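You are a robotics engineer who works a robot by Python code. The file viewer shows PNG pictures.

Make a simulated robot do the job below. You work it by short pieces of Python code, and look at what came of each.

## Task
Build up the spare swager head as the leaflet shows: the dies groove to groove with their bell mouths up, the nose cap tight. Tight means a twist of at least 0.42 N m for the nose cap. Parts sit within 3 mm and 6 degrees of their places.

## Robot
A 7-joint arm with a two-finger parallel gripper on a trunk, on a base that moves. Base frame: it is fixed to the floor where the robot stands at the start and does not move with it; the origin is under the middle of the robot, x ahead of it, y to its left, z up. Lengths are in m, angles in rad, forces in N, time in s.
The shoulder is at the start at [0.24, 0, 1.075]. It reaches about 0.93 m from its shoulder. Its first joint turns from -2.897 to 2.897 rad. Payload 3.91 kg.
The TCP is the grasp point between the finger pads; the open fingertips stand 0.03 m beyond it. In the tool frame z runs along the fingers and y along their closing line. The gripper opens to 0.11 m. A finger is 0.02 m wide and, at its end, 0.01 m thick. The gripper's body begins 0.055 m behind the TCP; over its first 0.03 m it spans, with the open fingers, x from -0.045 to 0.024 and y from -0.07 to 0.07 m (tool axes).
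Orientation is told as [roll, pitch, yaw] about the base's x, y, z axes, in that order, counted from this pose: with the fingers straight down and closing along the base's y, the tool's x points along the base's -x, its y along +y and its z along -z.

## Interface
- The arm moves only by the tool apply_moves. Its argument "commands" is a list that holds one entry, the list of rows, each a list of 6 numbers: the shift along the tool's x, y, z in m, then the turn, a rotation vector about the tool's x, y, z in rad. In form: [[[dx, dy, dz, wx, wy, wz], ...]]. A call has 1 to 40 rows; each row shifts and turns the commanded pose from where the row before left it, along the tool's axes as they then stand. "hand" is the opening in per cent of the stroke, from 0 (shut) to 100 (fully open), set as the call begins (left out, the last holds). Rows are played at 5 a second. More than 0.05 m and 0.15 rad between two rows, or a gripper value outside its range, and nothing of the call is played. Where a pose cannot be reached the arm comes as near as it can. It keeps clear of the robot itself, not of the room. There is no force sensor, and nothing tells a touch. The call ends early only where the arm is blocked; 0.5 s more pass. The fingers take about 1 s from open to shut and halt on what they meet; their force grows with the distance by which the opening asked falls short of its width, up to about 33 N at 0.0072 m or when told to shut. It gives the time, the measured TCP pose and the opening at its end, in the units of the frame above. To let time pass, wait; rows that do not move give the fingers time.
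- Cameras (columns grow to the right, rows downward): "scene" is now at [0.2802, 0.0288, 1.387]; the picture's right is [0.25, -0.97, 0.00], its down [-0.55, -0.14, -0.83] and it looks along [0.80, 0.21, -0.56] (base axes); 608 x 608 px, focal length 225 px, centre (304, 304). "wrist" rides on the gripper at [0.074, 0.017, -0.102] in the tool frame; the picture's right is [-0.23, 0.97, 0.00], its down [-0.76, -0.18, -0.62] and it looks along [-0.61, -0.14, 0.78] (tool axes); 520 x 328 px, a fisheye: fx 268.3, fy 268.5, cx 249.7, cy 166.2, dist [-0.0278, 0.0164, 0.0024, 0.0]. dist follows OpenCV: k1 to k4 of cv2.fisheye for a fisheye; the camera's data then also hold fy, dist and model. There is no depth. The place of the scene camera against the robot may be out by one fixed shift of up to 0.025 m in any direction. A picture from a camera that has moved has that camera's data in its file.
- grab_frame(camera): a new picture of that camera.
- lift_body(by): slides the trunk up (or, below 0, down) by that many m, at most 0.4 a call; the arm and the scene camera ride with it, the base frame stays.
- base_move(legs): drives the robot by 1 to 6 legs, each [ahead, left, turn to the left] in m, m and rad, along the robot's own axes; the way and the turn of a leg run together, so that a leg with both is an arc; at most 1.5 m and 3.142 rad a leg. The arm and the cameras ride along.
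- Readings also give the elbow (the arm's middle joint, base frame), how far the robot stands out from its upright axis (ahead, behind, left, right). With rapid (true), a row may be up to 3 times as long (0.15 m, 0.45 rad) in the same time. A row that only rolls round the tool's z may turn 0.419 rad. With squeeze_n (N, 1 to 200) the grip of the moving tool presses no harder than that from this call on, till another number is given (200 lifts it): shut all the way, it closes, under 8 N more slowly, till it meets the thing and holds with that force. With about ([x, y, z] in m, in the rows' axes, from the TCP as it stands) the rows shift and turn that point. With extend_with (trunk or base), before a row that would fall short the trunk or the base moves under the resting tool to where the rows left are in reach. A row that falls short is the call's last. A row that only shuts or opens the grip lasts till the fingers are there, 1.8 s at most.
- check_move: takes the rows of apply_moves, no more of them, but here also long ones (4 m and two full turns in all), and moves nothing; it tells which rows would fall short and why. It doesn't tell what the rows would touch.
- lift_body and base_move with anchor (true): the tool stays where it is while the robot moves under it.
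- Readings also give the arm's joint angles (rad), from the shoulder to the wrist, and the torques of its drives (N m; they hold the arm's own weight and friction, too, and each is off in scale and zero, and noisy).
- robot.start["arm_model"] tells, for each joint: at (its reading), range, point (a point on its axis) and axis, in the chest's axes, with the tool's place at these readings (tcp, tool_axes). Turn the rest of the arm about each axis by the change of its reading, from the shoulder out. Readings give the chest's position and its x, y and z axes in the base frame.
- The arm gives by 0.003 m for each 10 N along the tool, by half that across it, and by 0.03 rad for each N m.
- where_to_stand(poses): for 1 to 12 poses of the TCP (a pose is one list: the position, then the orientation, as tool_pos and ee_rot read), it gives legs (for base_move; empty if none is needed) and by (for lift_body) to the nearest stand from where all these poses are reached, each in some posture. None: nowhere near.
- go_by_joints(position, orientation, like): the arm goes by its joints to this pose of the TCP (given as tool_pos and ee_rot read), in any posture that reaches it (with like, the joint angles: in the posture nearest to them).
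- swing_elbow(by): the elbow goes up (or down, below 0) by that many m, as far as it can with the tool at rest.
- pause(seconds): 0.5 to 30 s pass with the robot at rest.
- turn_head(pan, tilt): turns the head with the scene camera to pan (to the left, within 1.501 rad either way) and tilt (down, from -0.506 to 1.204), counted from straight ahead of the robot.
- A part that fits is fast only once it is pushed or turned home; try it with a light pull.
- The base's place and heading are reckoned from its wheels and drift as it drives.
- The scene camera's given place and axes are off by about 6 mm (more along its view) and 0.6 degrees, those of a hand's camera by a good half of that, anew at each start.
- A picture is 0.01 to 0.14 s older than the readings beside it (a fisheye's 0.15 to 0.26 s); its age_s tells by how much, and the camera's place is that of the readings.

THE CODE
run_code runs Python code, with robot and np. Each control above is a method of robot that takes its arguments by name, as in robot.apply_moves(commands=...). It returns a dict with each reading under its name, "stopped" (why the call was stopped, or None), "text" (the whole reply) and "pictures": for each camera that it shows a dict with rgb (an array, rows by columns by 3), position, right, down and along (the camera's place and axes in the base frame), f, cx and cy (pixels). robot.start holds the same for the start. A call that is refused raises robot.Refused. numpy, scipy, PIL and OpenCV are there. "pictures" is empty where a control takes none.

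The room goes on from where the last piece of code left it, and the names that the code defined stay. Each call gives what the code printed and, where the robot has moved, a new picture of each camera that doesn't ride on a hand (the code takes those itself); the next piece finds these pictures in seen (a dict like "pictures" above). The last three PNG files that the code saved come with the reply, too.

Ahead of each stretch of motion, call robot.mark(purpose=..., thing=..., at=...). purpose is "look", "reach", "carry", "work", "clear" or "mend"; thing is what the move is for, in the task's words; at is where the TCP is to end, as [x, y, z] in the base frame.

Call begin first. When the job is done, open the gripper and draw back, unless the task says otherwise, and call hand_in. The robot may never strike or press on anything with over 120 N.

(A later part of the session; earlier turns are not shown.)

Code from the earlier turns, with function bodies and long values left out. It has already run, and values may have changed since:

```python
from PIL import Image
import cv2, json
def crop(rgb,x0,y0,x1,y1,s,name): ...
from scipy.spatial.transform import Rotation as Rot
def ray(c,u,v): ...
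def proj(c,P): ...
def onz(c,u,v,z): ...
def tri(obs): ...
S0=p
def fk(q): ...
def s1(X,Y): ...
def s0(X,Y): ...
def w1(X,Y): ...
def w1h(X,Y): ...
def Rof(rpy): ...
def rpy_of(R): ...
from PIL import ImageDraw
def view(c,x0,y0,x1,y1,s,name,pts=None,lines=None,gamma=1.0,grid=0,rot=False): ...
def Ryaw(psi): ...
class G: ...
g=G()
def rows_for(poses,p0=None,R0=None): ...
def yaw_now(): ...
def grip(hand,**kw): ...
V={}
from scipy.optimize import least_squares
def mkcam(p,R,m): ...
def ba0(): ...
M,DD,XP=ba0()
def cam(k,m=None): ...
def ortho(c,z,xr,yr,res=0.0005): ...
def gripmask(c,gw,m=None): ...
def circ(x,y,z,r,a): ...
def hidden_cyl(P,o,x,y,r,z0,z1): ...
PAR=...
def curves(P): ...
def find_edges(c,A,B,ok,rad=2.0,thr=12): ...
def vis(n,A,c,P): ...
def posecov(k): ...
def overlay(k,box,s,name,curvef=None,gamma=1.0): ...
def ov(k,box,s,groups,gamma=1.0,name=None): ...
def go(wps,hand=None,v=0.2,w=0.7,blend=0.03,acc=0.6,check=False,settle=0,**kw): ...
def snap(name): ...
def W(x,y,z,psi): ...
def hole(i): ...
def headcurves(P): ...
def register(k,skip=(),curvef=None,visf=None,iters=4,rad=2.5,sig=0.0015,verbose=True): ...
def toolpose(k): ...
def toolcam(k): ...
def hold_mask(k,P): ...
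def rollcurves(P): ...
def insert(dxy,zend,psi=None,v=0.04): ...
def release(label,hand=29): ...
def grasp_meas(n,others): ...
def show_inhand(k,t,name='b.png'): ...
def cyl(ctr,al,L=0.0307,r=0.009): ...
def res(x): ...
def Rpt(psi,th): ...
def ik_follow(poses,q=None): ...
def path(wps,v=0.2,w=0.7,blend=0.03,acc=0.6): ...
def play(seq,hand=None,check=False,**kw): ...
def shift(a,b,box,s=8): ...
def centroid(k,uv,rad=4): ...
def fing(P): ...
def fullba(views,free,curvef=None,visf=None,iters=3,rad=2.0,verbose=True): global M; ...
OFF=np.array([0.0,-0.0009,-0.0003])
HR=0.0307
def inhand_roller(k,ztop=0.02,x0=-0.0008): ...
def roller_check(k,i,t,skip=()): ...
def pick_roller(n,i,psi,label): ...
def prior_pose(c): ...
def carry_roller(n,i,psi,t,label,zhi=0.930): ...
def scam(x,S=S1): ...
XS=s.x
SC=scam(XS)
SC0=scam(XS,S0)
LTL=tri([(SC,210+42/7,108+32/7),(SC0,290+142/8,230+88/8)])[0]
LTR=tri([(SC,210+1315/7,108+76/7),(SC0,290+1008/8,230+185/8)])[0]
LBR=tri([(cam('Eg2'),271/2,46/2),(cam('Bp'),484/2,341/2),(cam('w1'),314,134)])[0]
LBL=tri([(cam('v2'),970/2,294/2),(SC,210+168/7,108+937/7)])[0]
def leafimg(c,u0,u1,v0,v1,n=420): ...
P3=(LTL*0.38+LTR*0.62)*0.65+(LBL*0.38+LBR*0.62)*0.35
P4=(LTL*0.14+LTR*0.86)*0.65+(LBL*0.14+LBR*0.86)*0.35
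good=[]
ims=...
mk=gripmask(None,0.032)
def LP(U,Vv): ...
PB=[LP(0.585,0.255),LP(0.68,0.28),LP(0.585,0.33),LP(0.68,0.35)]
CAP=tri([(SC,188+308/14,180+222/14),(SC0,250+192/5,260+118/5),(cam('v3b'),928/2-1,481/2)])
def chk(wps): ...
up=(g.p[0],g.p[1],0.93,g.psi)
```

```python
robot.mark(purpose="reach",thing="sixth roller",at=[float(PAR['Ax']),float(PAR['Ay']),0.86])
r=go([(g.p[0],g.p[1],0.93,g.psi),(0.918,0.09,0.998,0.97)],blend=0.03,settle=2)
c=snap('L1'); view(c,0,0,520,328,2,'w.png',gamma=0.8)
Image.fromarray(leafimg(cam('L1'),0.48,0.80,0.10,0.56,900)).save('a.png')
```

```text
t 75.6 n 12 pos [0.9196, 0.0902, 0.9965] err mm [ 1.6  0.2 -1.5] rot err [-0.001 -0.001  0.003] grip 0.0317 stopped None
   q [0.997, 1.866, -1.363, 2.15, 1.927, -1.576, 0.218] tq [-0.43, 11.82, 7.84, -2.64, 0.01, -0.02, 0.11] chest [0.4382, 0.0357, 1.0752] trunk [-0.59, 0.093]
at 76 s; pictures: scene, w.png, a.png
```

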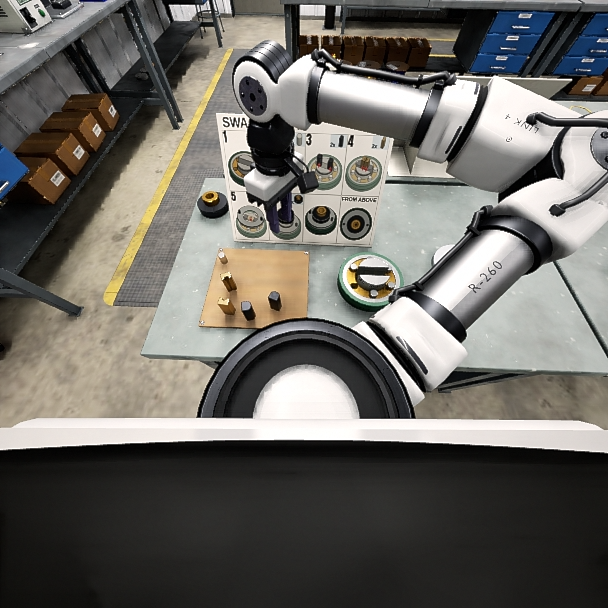

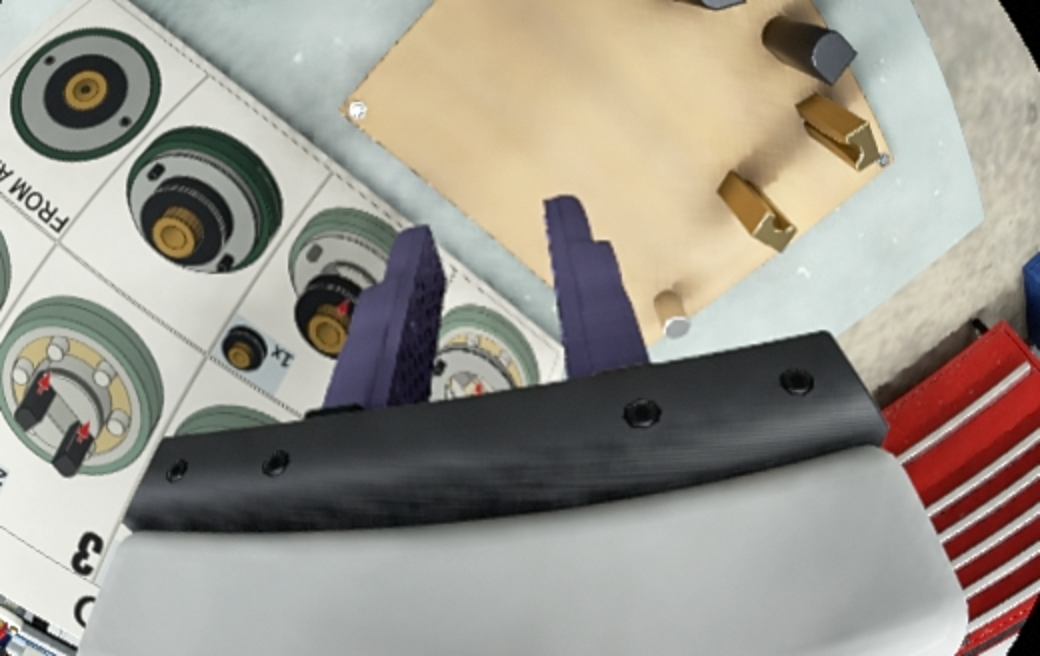

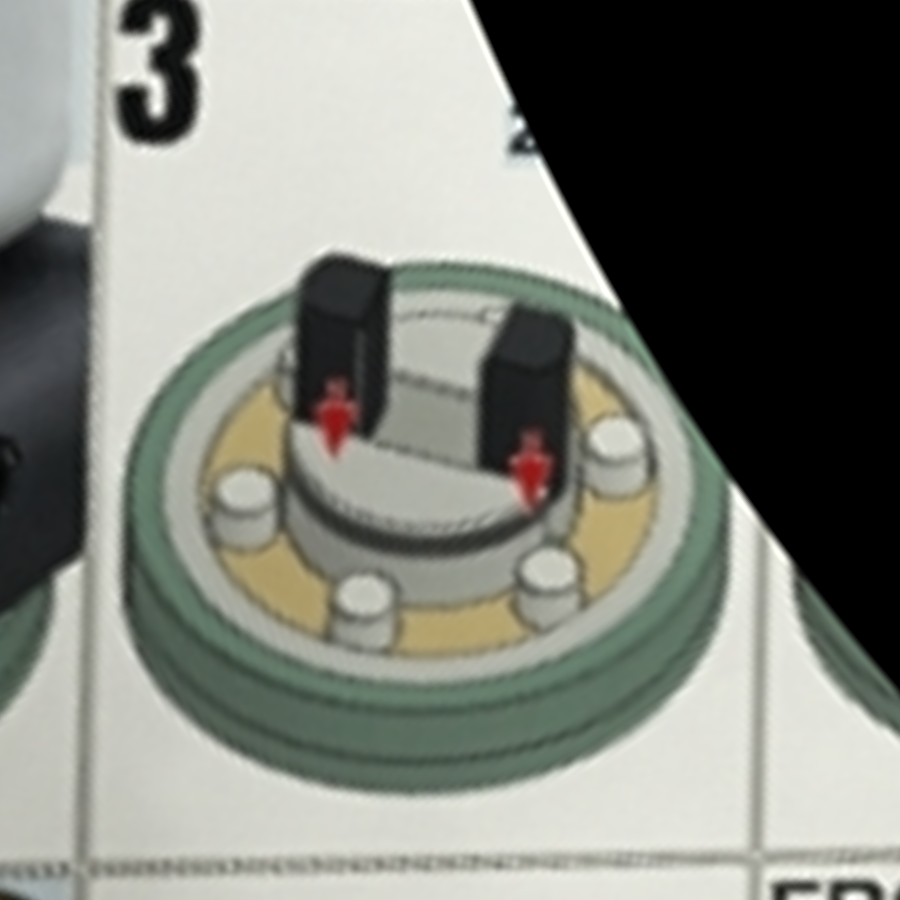

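```python
PSI2=PAR['ah']+2*np.pi/3
ta=PAR['ah']+2*np.pi/3; xy=np.array([PAR['Ax'],PAR['Ay']])+0.0003*np.array([np.cos(ta),np.sin(ta)]); zg=PAR['zt']-0.0095+0.03
go([W(*xy,0.905,PSI2),W(*xy,zg,PSI2)],blend=0.018)
r=grip(0,squeeze_n=22); c=snap('Ag'); z=(c['p0'][2]+g.p[2]+OFF[2])/2-PAR['zt']
def inhand_best(k,z):
    c=toolcam(k); af=np.pi+np.linspace(-0.8,0.8,20); an=np.linspace(-1.2,0.7,20); best=[]
    for x in np.arange(-0.004,0.0041,0.0005):
        cur=lambda e:np.vstack([circ(x,-0.00025,z,0.0086,af+e),circ(x,-0.00025,z+HR-0.0003,0.009,an+e)])
        i,q,nn=find_edges(c,cur(0),cur(1e-3),np.ones(40,bool),1.5,thr=6); e=((proj(c,cur(0)[i])-q[i])*nn[i]).sum(1); best.append((np.exp(-e*e/0.7).sum(),x))
    t=inhand_roller(k,z,max(best)[1]); t[1]=-0.00025; return t
t=inhand_best('Ag',z); show_inhand('Ag',t); view(c,0,0,520,328,2,'w.png',gamma=0.8)
```

```text
t 79.0 n 14 pos [0.9362, 0.2669, 0.8591] err mm [-0.4 -0.2 -0.9] rot err [ 0.     0.    -0.003] grip 0.0317 stopped None
   q [0.456, 1.642, -1.644, 1.957, 1.609, -1.475, -0.562] tq [-0.53, 14.71, 8.97, -0.49, 0.07, -0.13, 0.03] chest [0.4379, 0.0367, 1.0746] trunk [-0.59, 0.093]
t 80.3 n 1 pos [0.9362, 0.2669, 0.8593] err mm [-0.4 -0.2 -0.7] rot err [ 0.001 -0.002 -0.003] grip 0.0177 stopped None
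   q [0.454, 1.642, -1.644, 1.957, 1.609, -1.475, -0.562] tq [-0.12, 13.94, 8.62, -0.57, 0.01, -0.05, -0.02] chest [0.4379, 0.0367, 1.0746] trunk [-0.59, 0.093]
in hand [ 0.8295 -0.3093] 20 20 res top/bottom [0.62 0.29]
at 80 s; pictures: scene, b.png, w.png
```

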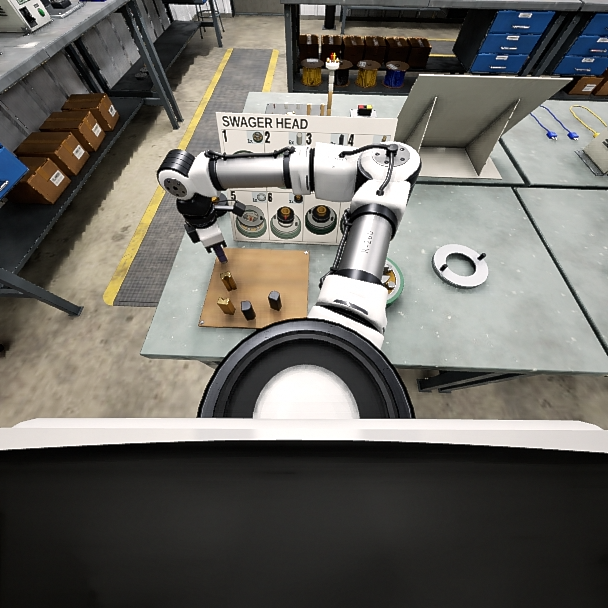

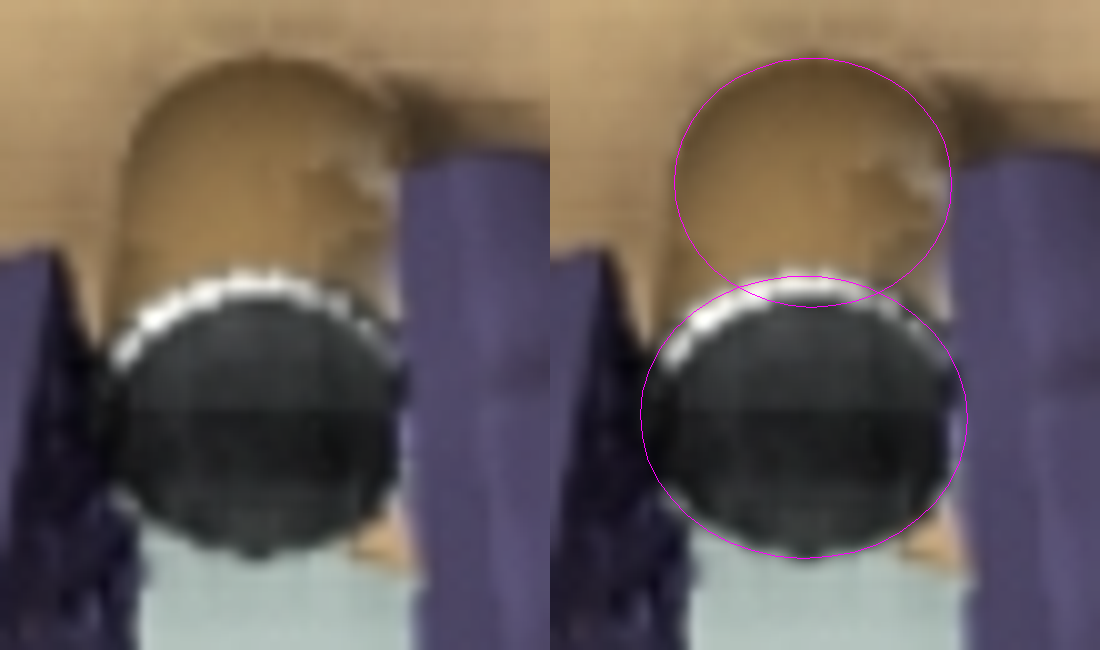

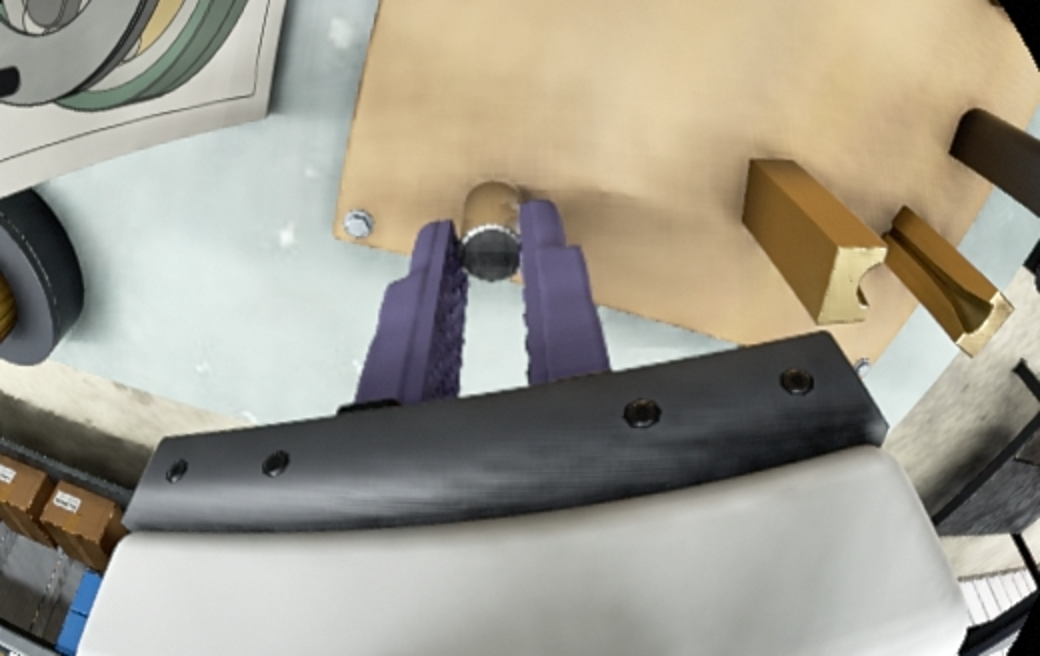

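```python
c=carry_roller('A',2,PSI2,t,'sixth roller',0.925)
dxy,b=roller_check('Ap',2,t,skip=('h0','h1','h3','h5','h4')); view(c,0,0,520,328,2,'w.png',gamma=0.8)
```

```text
t 84.5 n 20 pos [0.8467, -0.0919, 0.8897] err mm [ 1.  -0.5  0.9] rot err [ 0.001 -0.002 -0.003] grip 0.0177 stopped None
   q [1.588, 1.578, -1.529, 2.379, 1.606, -1.593, -1.267] tq [-0.45, 11.57, 8.68, -0.51, -0.01, -0.14, 0.06] chest [0.4381, 0.0366, 1.0802] trunk [-0.59, 0.093]
in hand [0.2    0.3376] 19 9 res top/bottom [-0.01 -0.01]
{'ro': (30, 0.16), 'sp': (21, 0.32), 'sl-1': (15, 0.45), 'sl1': (13, 0.16)}
d [-0.3167  0.185   0.2387 -0.3003  0.9901 -0.1374]
tool-cmd mm [-0.0415  0.13    0.4061] roller bottom [ 0.8463 -0.0919  0.8379] hole - roller mm [ 0.0415 -1.0745]
at 85 s; pictures: scene, a.png, w.png
```

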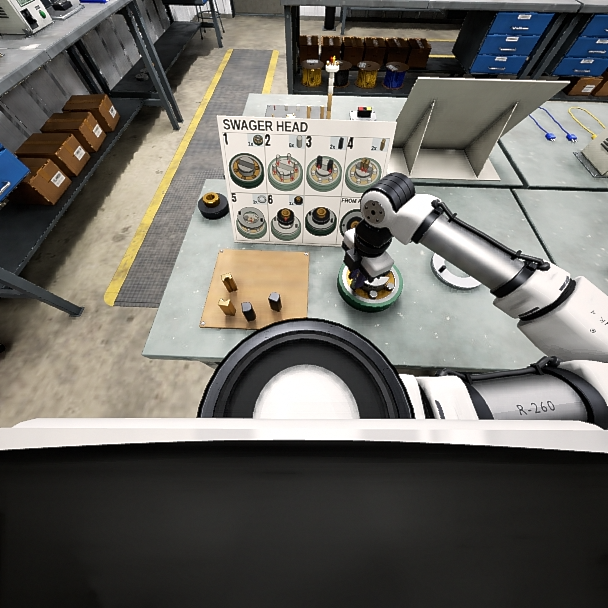

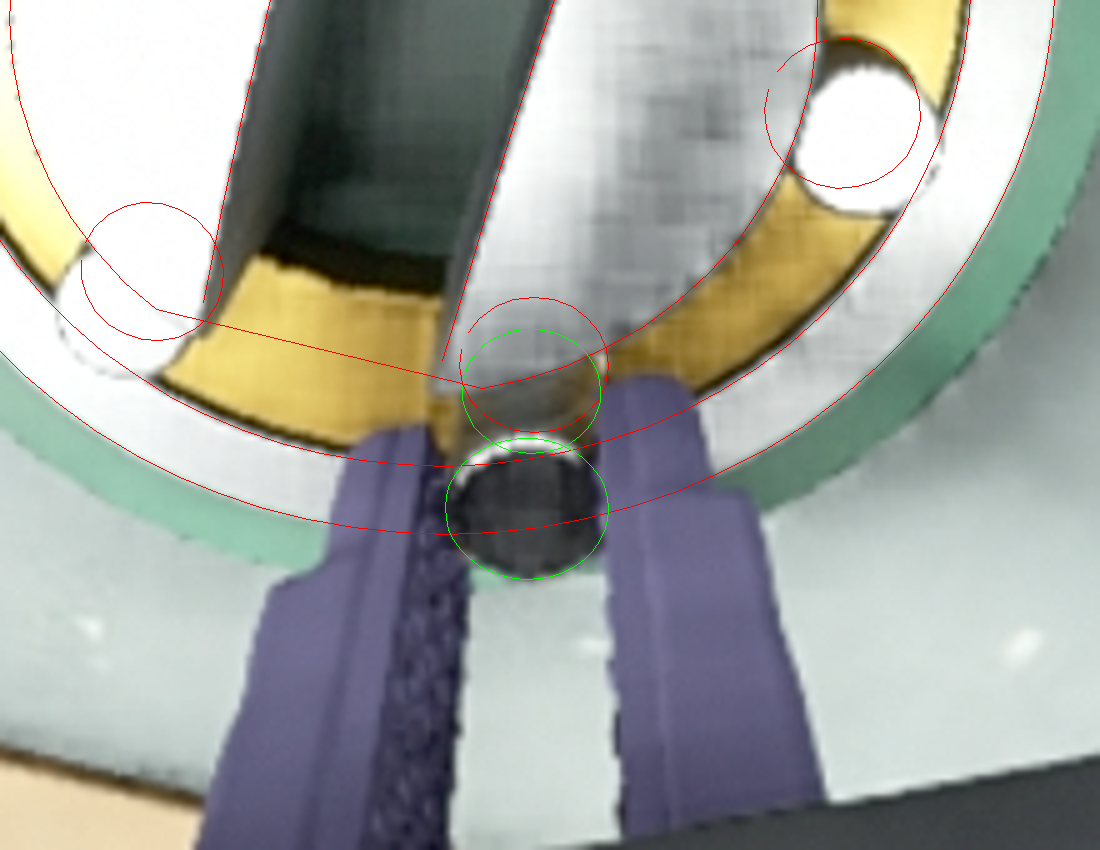

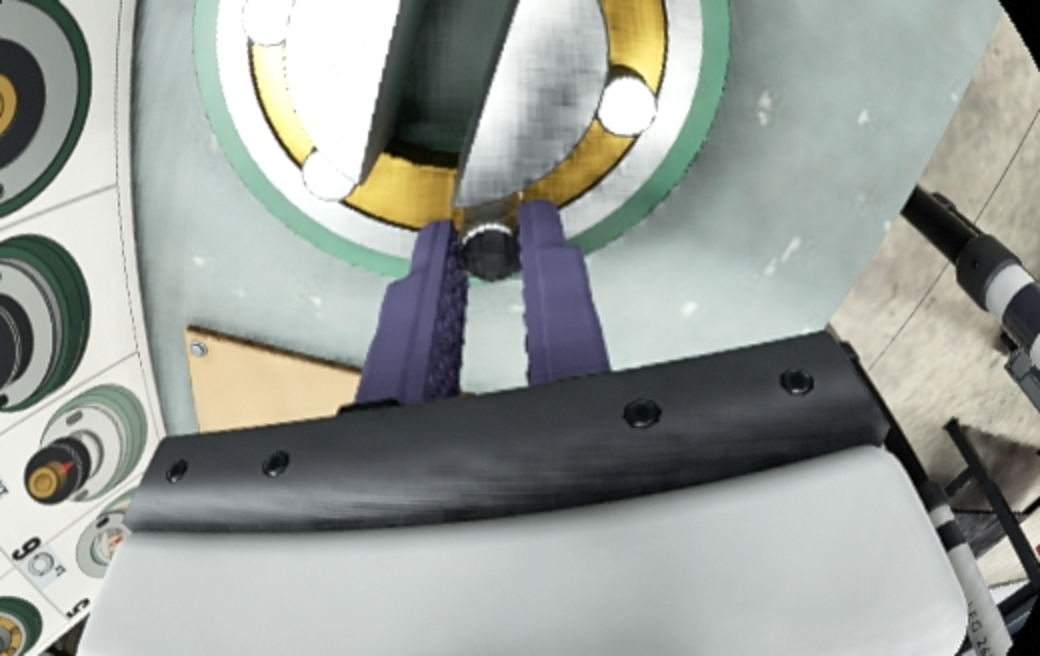

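```python
r=insert(dxy*0.8,0.8682,v=0.03)
c=snap('Ai'); show_inhand('Ai',t)
```

```text
t 85.8 n 5 pos [0.8458, -0.0925, 0.8681] err mm [ 0.1 -0.2 -0.1] rot err [ 0.     0.    -0.003] grip 0.0177 stopped None
   q [1.59, 1.55, -1.585, 2.377, 1.546, -1.576, -1.272] tq [-0.47, 11.54, 7.94, -0.05, -0.13, -0.04, 0.07] chest [0.4381, 0.0365, 1.0802] trunk [-0.595, 0.087]
at 86 s; pictures: scene, b.png
```

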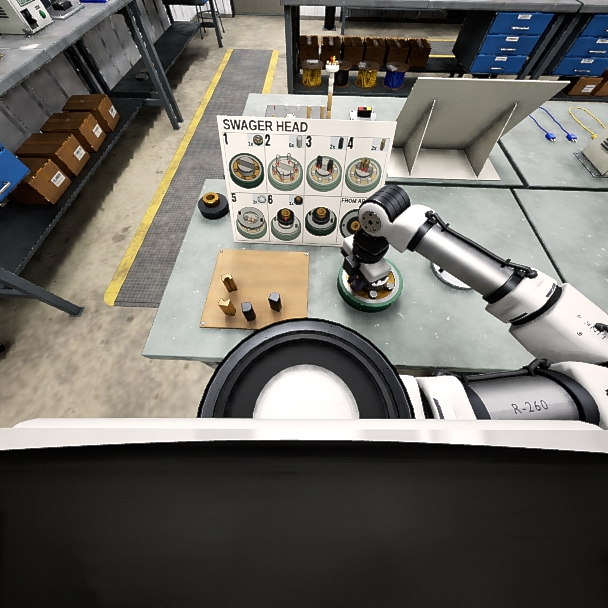

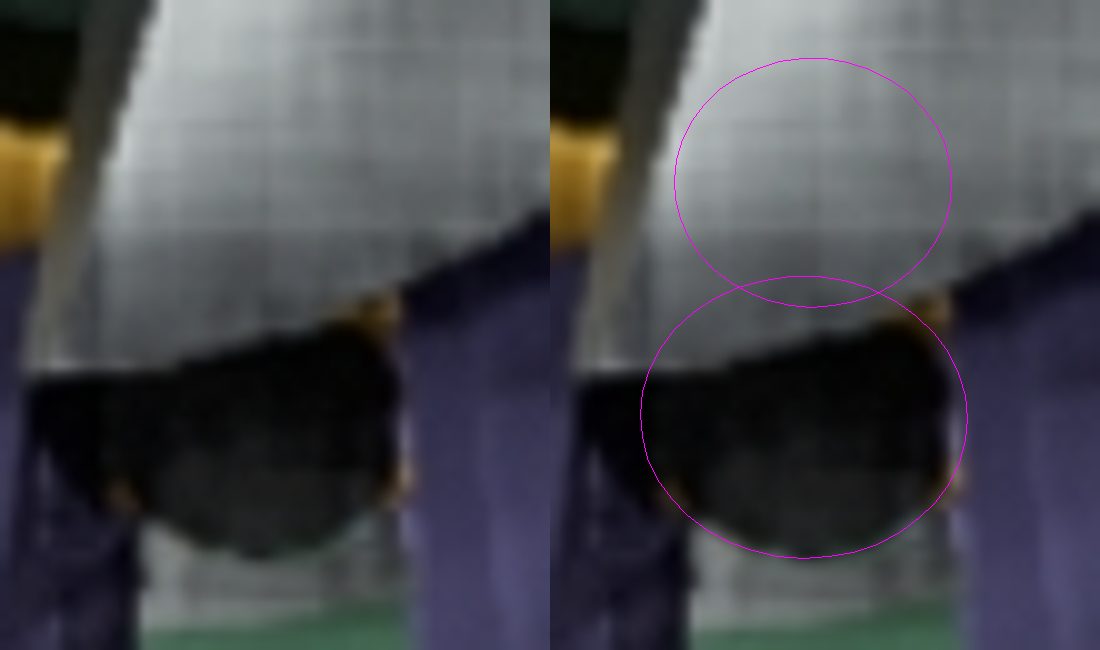

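```python
release('sixth roller'); snap('Ar')
for k,n,q in(('Dg','sTR',(250,100)),('Cg','sTR',(117,45)),('L1','sTR',(358,110)),('Ag','sTL',(358,223))): print(k,proj(cam(k),XP[n])-np.array(q)/2)
PAR.update(ztray=0.8085,dW=0.024,dD=0.016,dz=0.860,d1x=0.853,d1y=0.231,d1a=np.radians(205),d2x=0.78,d2y=0.226,d2a=np.radians(-8),
           bW=0.024,bL=0.022,bR=0.015,bz=0.860,b1x=0.769,b1y=0.172,b1a=np.radians(-81),b2x=0.797,b2y=0.108,b2a=np.radians(-23))
def outline(P,kind):
    """outline in the part's axes; +x is the groove side / the nose"""
    if kind=='d': w,d=P['dW']/2,P['dD']/2; return np.array([(d,-w),(d,w),(-d,w),(-d,-w)])
    w,l,R=P['bW']/2,P['bL']/2,P['bR']; am=np.arcsin(min(w/R,1)); a=np.linspace(-am,am,9)
    return np.vstack([np.stack([l-R+R*np.cos(a),R*np.sin(a)],1),[(-l,w),(-l,-w)]])
def prism(P,n):
    o=outline(P,n[0]); a=P[n+'a']; Rz=np.array([[np.cos(a),-np.sin(a)],[np.sin(a),np.cos(a)]]); xy=o@Rz.T+[P[n+'x'],P[n+'y']]
    return np.c_[xy,np.full(len(xy),P[n[0]+'z'])],np.c_[xy,np.full(len(xy),P['ztray'])]
def wire(T,B):
    f=lambda C:np.vstack([np.linspace(C[i],C[(i+1)%len(C)],5) for i in range(len(C))])
    idx=range(len(T)) if len(T)==4 else (0,len(T)-3,len(T)-2,len(T)-1)
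    return [f(T),f(B)]+[np.linspace(T[i],B[i],6) for i in idx]
def tile(items,name,n=400,cols=3,gamma=0.8):
    ims=[]
    for k,nm in items:
        T,B=prism(PAR,nm); u=proj(cam(k),np.vstack([T,B])); c0=(u.min(0)+u.max(0))/2; hs=int(max(np.ptp(u,axis=0))/2+10)
        c=dict(cam(k)); c['rgb']=np.pad(c['rgb'],((150,150),(150,150),(0,0))); x0,y0=int(c0[0])-hs,int(c0[1])-hs; s=max(1,round(n/(2*hs)))
        im=view(c,x0+150,y0+150,x0+150+2*hs,y0+150+2*hs,s,None,lines=[proj(cam(k),L)+150 for L in wire(T,B)],gamma=gamma).resize((n,n)); ImageDraw.Draw(im).text((4,4),k+' '+nm,fill=(255,0,0)); ims.append(np.array(im))
    while len(ims)%cols: ims.append(ims[0]*0)
    Image.fromarray(np.vstack([np.hstack(ims[i:i+cols]) for i in range(0,len(ims),cols)])).save(name)
ITEMS=[('v3b','d1'),('f0','d1'),('Bg','d1'),('Cg','d1'),('Ag','d1'),('L1','d1'),('L1','d2'),('Ag','d2'),('Cg','d2')]
ITEMSB=[('f0','b2'),('Eg','b2'),('v3b','b2'),('f1','b2'),('L1','b1'),('Eg','b1')]
tile(ITEMS,'a.png'); tile(ITEMSB,'b.png',gamma=0.6)
```

```text
t 86.6 n 1 pos [0.8458, -0.0924, 0.8682] err mm [ 0.1 -0.1  0. ] rot err [ 0.     0.    -0.003] grip 0.0317 stopped None
   q [1.59, 1.55, -1.585, 2.377, 1.546, -1.574, -1.272] tq [-0.12, 11.65, 7.82, -0.46, -0.05, -0.07, 0.07] chest [0.4381, 0.0366, 1.0803] trunk [-0.595, 0.087]
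Dg [ 0.2663 -0.4676]
Cg [-0.0781 -1.4288]
L1 [-0.055  -0.2153]
Ag [ 0.8693 -1.4654]
at 87 s; pictures: scene, a.png, b.png
```

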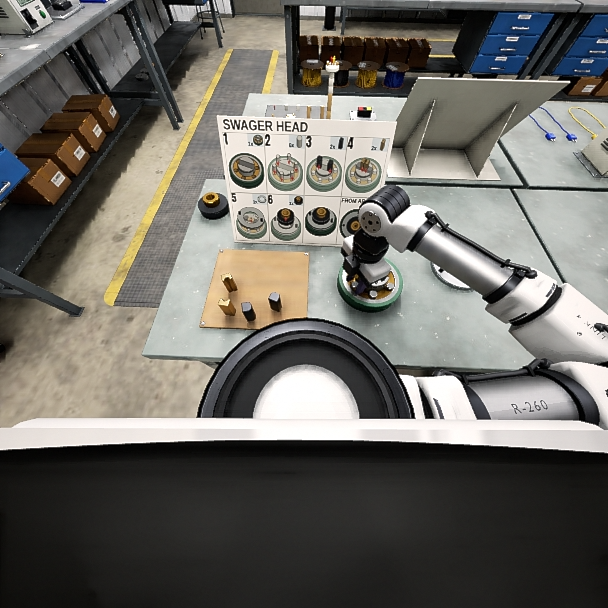

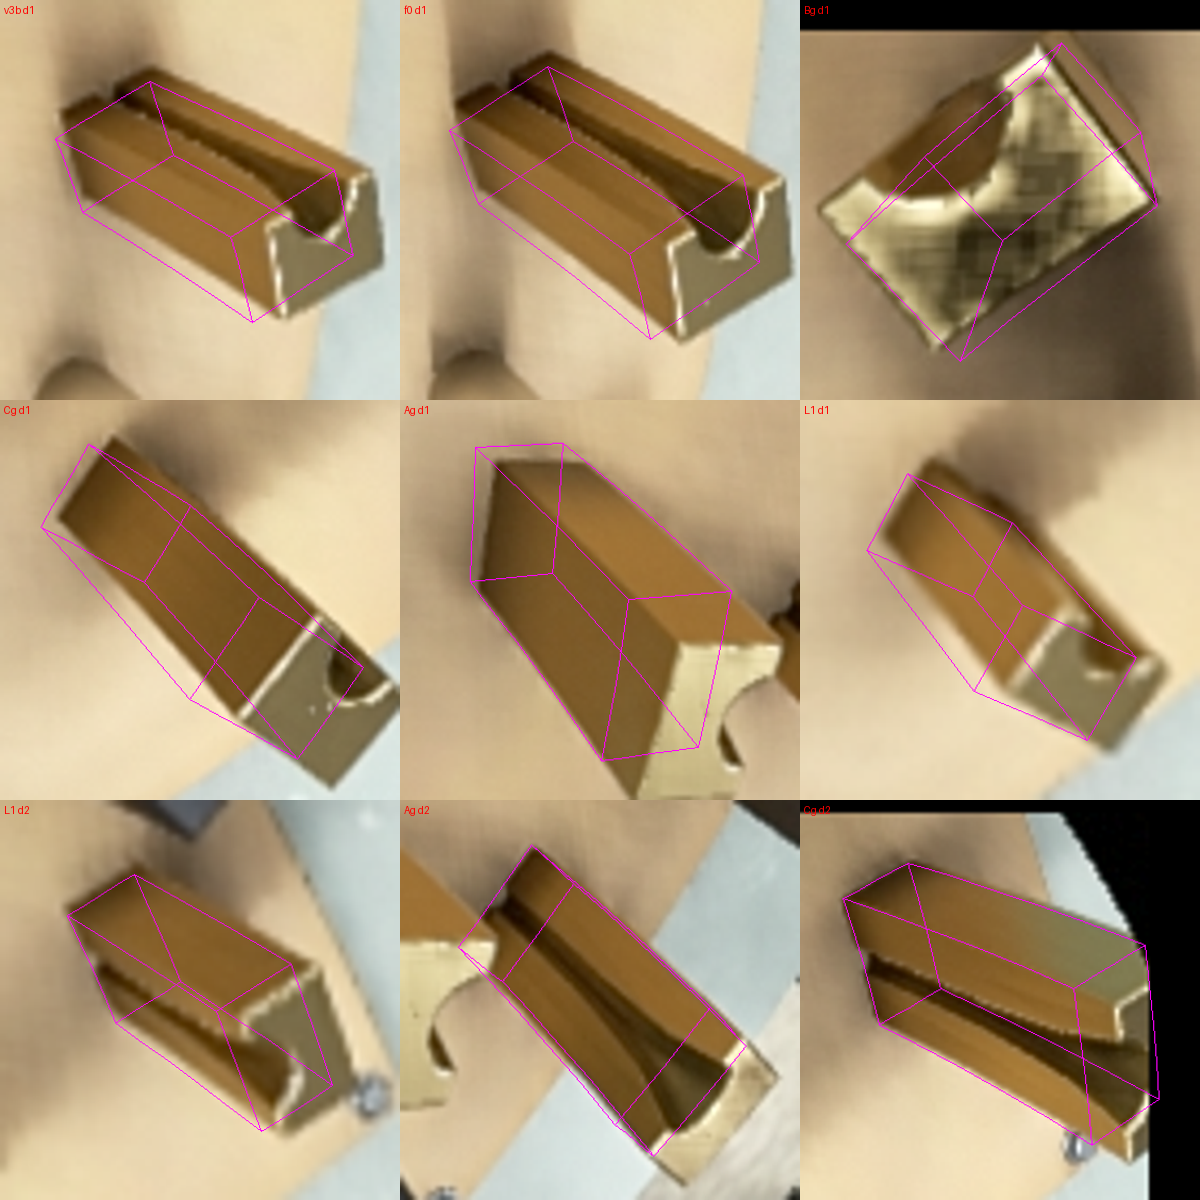

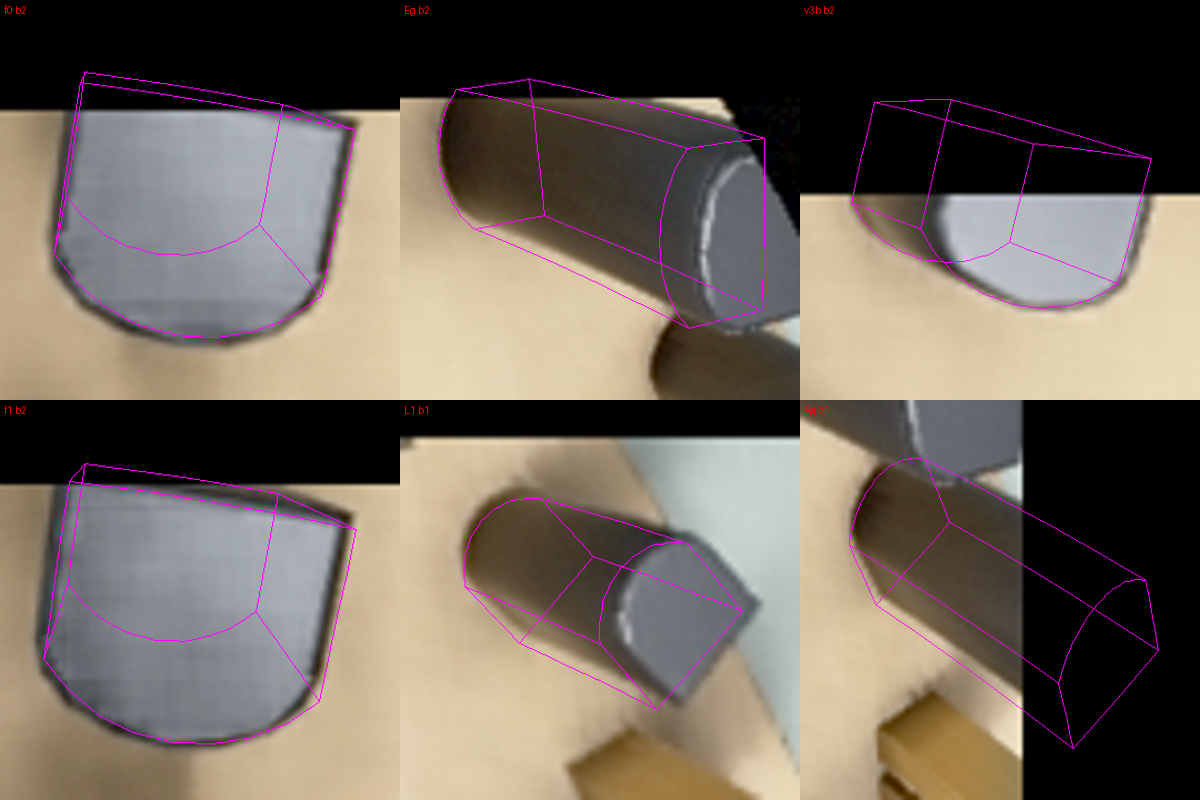

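```python
def sil(T,B,o,kind,allt=False):
    """silhouette edges of an upright prism seen from o: list of (type,i)"""
    n=len(T); fr=[]
    for i in range(n):
        e=T[(i+1)%n]-T[i]; nr=np.array([e[1],-e[0]]); fr.append(nr@(o[:2]-T[i][:2])>0)
    out=[]
    for i in range(n):
        out.append(('b' if fr[i] else 't',i))
        if fr[i]!=fr[i-1]: out.append(('v',i))
    return out
def silpts(T,B,ed,kind):
    A=[];Bq=[]; n=len(T)
    for ty,i in ed:
        if ty=='v': p0,p1=T[i],B[i]; u=np.linspace(0.08,0.92,10)
        else:
            C=T if ty=='t' else B; p0,p1=C[i],C[(i+1)%n]; L=np.linalg.norm(p1-p0)
            u=np.linspace(0.15,0.85,7) if (kind=='d' or i>=n-3) else np.array([0.5])
            if kind=='d' and i==0: u=np.array([0.07,0.13,0.87,0.93]) if ty=='t' else np.array([0.1,0.2,0.3,0.7,0.8,0.9])
        P=p0+(p1-p0)*u[:,None]; A.append(P); Bq.append(P+(p1-p0)*1e-3)
    return np.vstack(A),np.vstack(Bq)
def fitparts(items,free,rads=(5,3,2,1.5),fitpose=True,sig=0.0007):
    views=sorted({k for k,n in items}); nv=len(views)
    for rad in rads:
        E=[]
        for k,nm in items:
            c=cam(k); c['mask']=gripmask(c,V[k]['gw']); yy,xx=np.mgrid[:328,:520]; c['mask']|=np.hypot(xx-250,yy-166)>287
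            T,B=prism(PAR,nm); ed=sil(T,B,c['position'],nm[0]); A,Bq=silpts(T,B,ed,nm[0]); i,q,nn=find_edges(c,A,Bq,np.ones(len(A),bool),rad,thr=8); E.append((ed,i,q[i],nn[i]))
        def res(x,rep=False):
            P=dict(PAR); P.update(zip(free,x)); d=x[len(free):].reshape(-1,6); out=[(d[:,:3]/(sig if fitpose else 1e-5)).ravel(),(d[:,3:]/0.001).ravel(),[(P[f]-PAR[f])/(0.3 if f[-1]=='a' else 0.01) for f in free]]
            for (k,nm),(ed,i,q,nn) in zip(items,E):
                dd=DD0[k]+d[views.index(k)]; c=mkcam(V[k]['p0']+dd[:3],Rot.from_rotvec(dd[3:]).as_matrix()@V[k]['R0'],M)
                T,B=prism(P,nm); A,_=silpts(T,B,ed,nm[0]); e=((proj(c,A[i])-q)*nn).sum(1)
                if rep: print(k,nm,len(e),np.median(np.abs(e)).round(2),(d[views.index(k),:3]*1000).round(1),end=' | ')
                e=e/max(0.4,rad/5); out.append(np.sign(e)*np.sqrt(np.log1p(e*e))*0.7)
            return np.concatenate(out)
        if rad==rads[0]: DD0={k:DD[k].copy() for k in views}
        s=least_squares(res,np.r_[[PAR[f] for f in free],np.ravel([DD[k]-DD0[k] for k in views])],x_scale=np.r_[[0.05 if f[-1]=='a' else 1e-3 for f in free],np.full(6*nv,1e-3)],max_nfev=20)
        PAR.update(zip(free,s.x))
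        for j,k in enumerate(views): DD[k]=DD0[k]+s.x[len(free):].reshape(-1,6)[j]
    res(s.x,True); print(); print({f:round(float(np.degrees(PAR[f]) if f[-1]=='a' else PAR[f]),4) for f in free})
PAR.update(dz=0.867,bz=0.866,d1x=0.8505,d1y=0.231,d1a=np.radians(203),d2x=0.7795,d2y=0.2255,b2x=0.7965,b2y=0.1075,b1x=0.768,b1y=0.171,bW=0.0235)
fitparts(ITEMS+ITEMSB+[('Dg','d1'),('Eg','d1')],['ztray','dW','dD','dz','d1x','d1y','d1a','d2x','d2y','d2a','bW','bL','bR','bz','b1x','b1y','b1a','b2x','b2y','b2a'])
tile(ITEMS,'a.png'); tile(ITEMSB,'b.png',gamma=0.6)
```

```text
v3b d1 47 0.08 [-0.5 -0.  -0.2] | f0 d1 47 0.05 [-0.4  0.3 -0.3] | Bg d1 29 0.26 [0.5 0.1 0.3] | Cg d1 47 0.09 [-0.5 -0.8  0.1] | Ag d1 36 0.12 [ 0.3 -0.4 -0.8] | L1 d1 47 0.09 [0.  0.5 0.3] | L1 d2 47 0.1 [0.  0.5 0.3] | Ag d2 45 0.19 [ 0.3 -0.4 -0.8] | Cg d2 29 0.14 [-0.5 -0.8  0.1] | f0 b2 20 0.2 [-0.4  0.3 -0.3] | Eg b2 19 0.27 [0.  0.3 0.2] | v3b b2 21 0.14 [-0.5 -0.  -0.2] | f1 b2 23 0.13 [0.4 0.3 0.6] | L1 b1 47 0.08 [0.  0.5 0.3] | Eg b1 21 0.11 [0.  0.3 0.2] | Dg d1 47 0.06 [ 0.3 -0.2 -0.2] | Eg d1 39 0.11 [0.  0.3 0.2] | 
{'ztray': 0.8077, 'dW': 0.0238, 'dD': 0.0167, 'dz': 0.8672, 'd1x': 0.8496, 'd1y': 0.2318, 'd1a': 200.5234, 'd2x': 0.7787, 'd2y': 0.2253, 'd2a': -7.6837, 'bW': 0.0235, 'bL': 0.0226, 'bR': 0.0139, 'bz': 0.8669, 'b1x': 0.768, 'b1y': 0.1709, 'b1a': -78.3247, 'b2x': 0.7958, 'b2y': 0.1076, 'b2a': -22.3824}
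at 87 s; pictures: a.png, b.png
```

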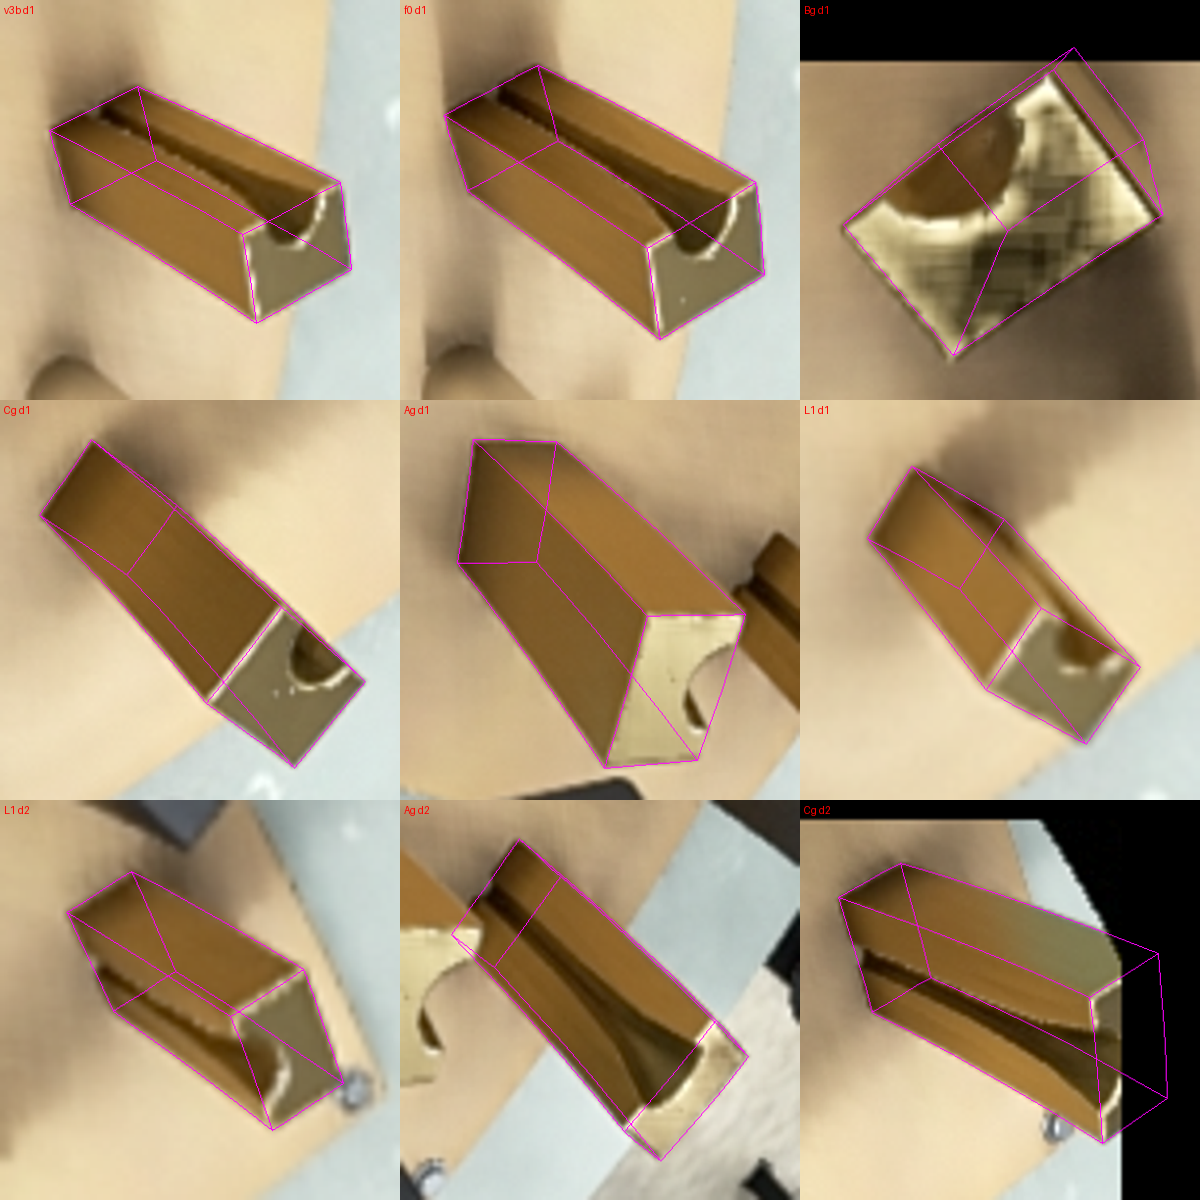

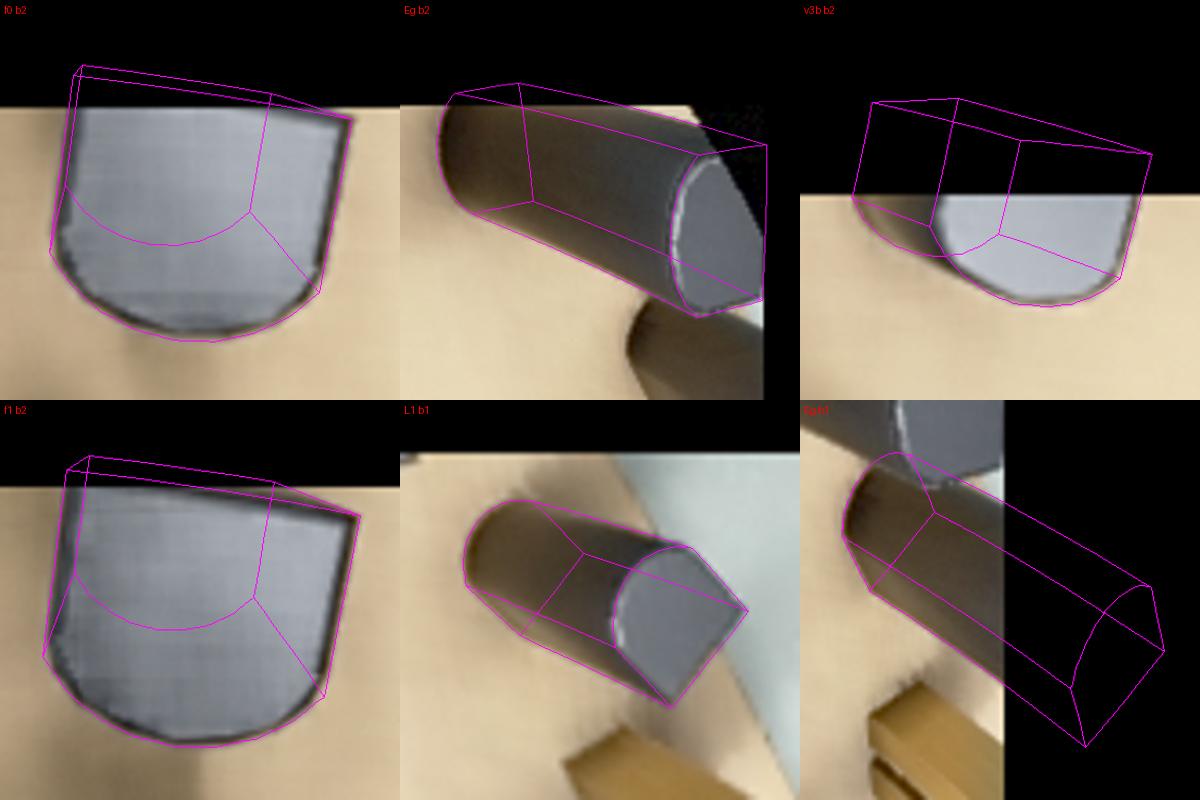

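```python
PAR.update(rci=0.0418,zf=0.8125,ws2=PAR['ws'])
def slotcurves(P):
    C={n:v for n,v in headcurves(P).items() if n in('ro','sp','sl1','sl-1')}; e=1e-3
    for s in(-1,1):
        a=P['asl']+s*np.pi/2+np.linspace(-0.25,0.25,14); C['ci%d'%s]=(circ(P['hx'],P['hy'],P['zc'],P['rci'],a),circ(P['hx'],P['hy'],P['zc'],P['rci'],a+e))
        C['cf%d'%s]=(circ(P['hx'],P['hy'],P['zf'],P['rci'],a),circ(P['hx'],P['hy'],P['zf'],P['rci'],a+e))
    ex=np.array([np.cos(P['asl']),np.sin(P['asl']),0]); ey=np.array([-ex[1],ex[0],0]); t=np.linspace(-0.03,0.03,16)[:,None]
    for s in(-1,1):
        L=np.array([P['hx'],P['hy'],P['zf']])+s*P['ws']*ex+t*ey; C['fl%d'%s]=(L,L+ey*1e-4)
    return C
ims=[]
for k,box in(('Ap',(170,0,270,110)),('Bp',(140,0,310,90)),('Em',(270,85,370,185)),('Cp',(200,10,310,110)),('v2',(140,80,250,150)),('Eg2',(250,30,350,130))):
    c=cam(k); C=slotcurves(PAR); im=view(c,*box,6,None,lines=[proj(c,C[n][0]) for n in C if n[:2] in('ci','cf','fl','sl')],gamma=0.5); im.thumbnail((600,500)); bg=Image.new('RGB',(600,500)); bg.paste(im); ims.append(np.array(bg))
Image.fromarray(np.vstack([np.hstack(ims[:2]),np.hstack(ims[2:4]),np.hstack(ims[4:])])).save('a.png')
```

```text
at 87 s; pictures: a.png
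```

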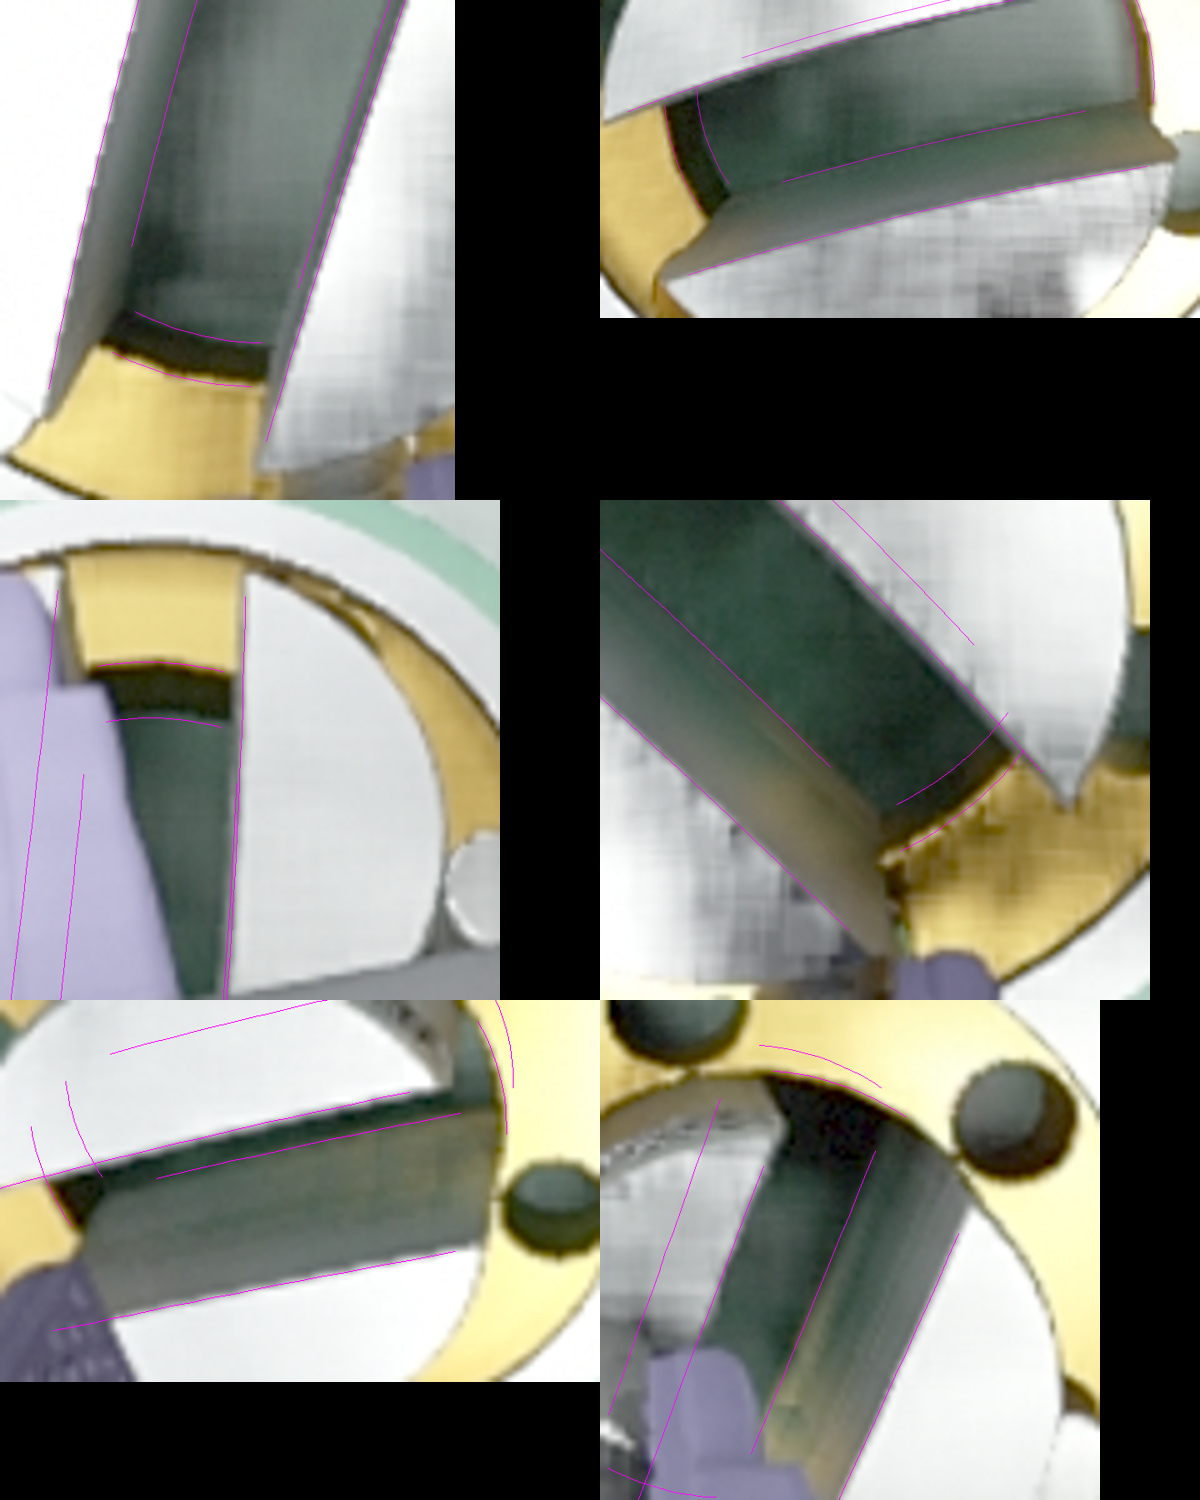

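```python
PAR.update(rci=0.0414,zf=0.812)
PB2=PAR['b2a']+np.pi/2
robot.mark(purpose="reach",thing="first backer",at=[float(PAR['b2x']),float(PAR['b2y']),0.876])
wp=[(g.p[0],g.p[1],0.935,g.psi),W(PAR['b2x'],PAR['b2y'],0.995,PB2)]
print(go(wp,check=True,blend=0.025))
go([(g.p[0],g.p[1],0.935,g.psi),W(PAR['b2x'],PAR['b2y'],0.995,PB2)],blend=0.025,hand=None)
z0=g.last['chest position'][2]
r=robot.lift_body(by=-0.08); print(r['text']); g.last=r; g.p=g.p+[0,0,-0.08]; print(np.array(r['tool_pos'])-g.p)
```

```text
every row is in reach
t 89.8 n 14 pos [0.796, 0.1095, 0.9947] err mm [ 0.2  1.  -0.6] rot err [-0.002 -0.001 -0.001] grip 0.0317 stopped None
   q [1.093, 1.908, -1.225, 2.505, 2.04, -1.496, 0.278] tq [-0.5, 9.51, 6.12, -3.32, 0.03, -0.02, 0.07] chest [0.4382, 0.0366, 1.0807] trunk [-0.595, 0.087]
time_s: 91.3
tool_pos: [0.7947, 0.1086, 0.9159]
ee_rot: [-0.002, 0.001, 1.179]
grip_width: 0.0317
joint angles: [1.094, 1.908, -1.218, 2.503, 2.044, -1.499, 0.278]
joint torques: [-0.61, 8.48, 5.83, -3.51, -0.07, -0.07, 0.07]
elbow: [0.7213, -0.2469, 1.1295]
trunk travel left (down, up): [-0.515, 0.167]
robot x, y, heading: [0.2973, 0.0349, 0.005]
stands out: [0.559, 0.34, 0.34, 0.35]
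chest position: [0.4385, 0.0366, 0.9995]
chest axes: [[1.0, 0.0044, 0.0001], [-0.0044, 1.0, 0.0], [-0.0001, 0.0, 1.0]]
head pan, tilt: [-0.002, 1.1]
[-0.0011  0.0001  0.0006]
at 91 s; pictures: scene
```

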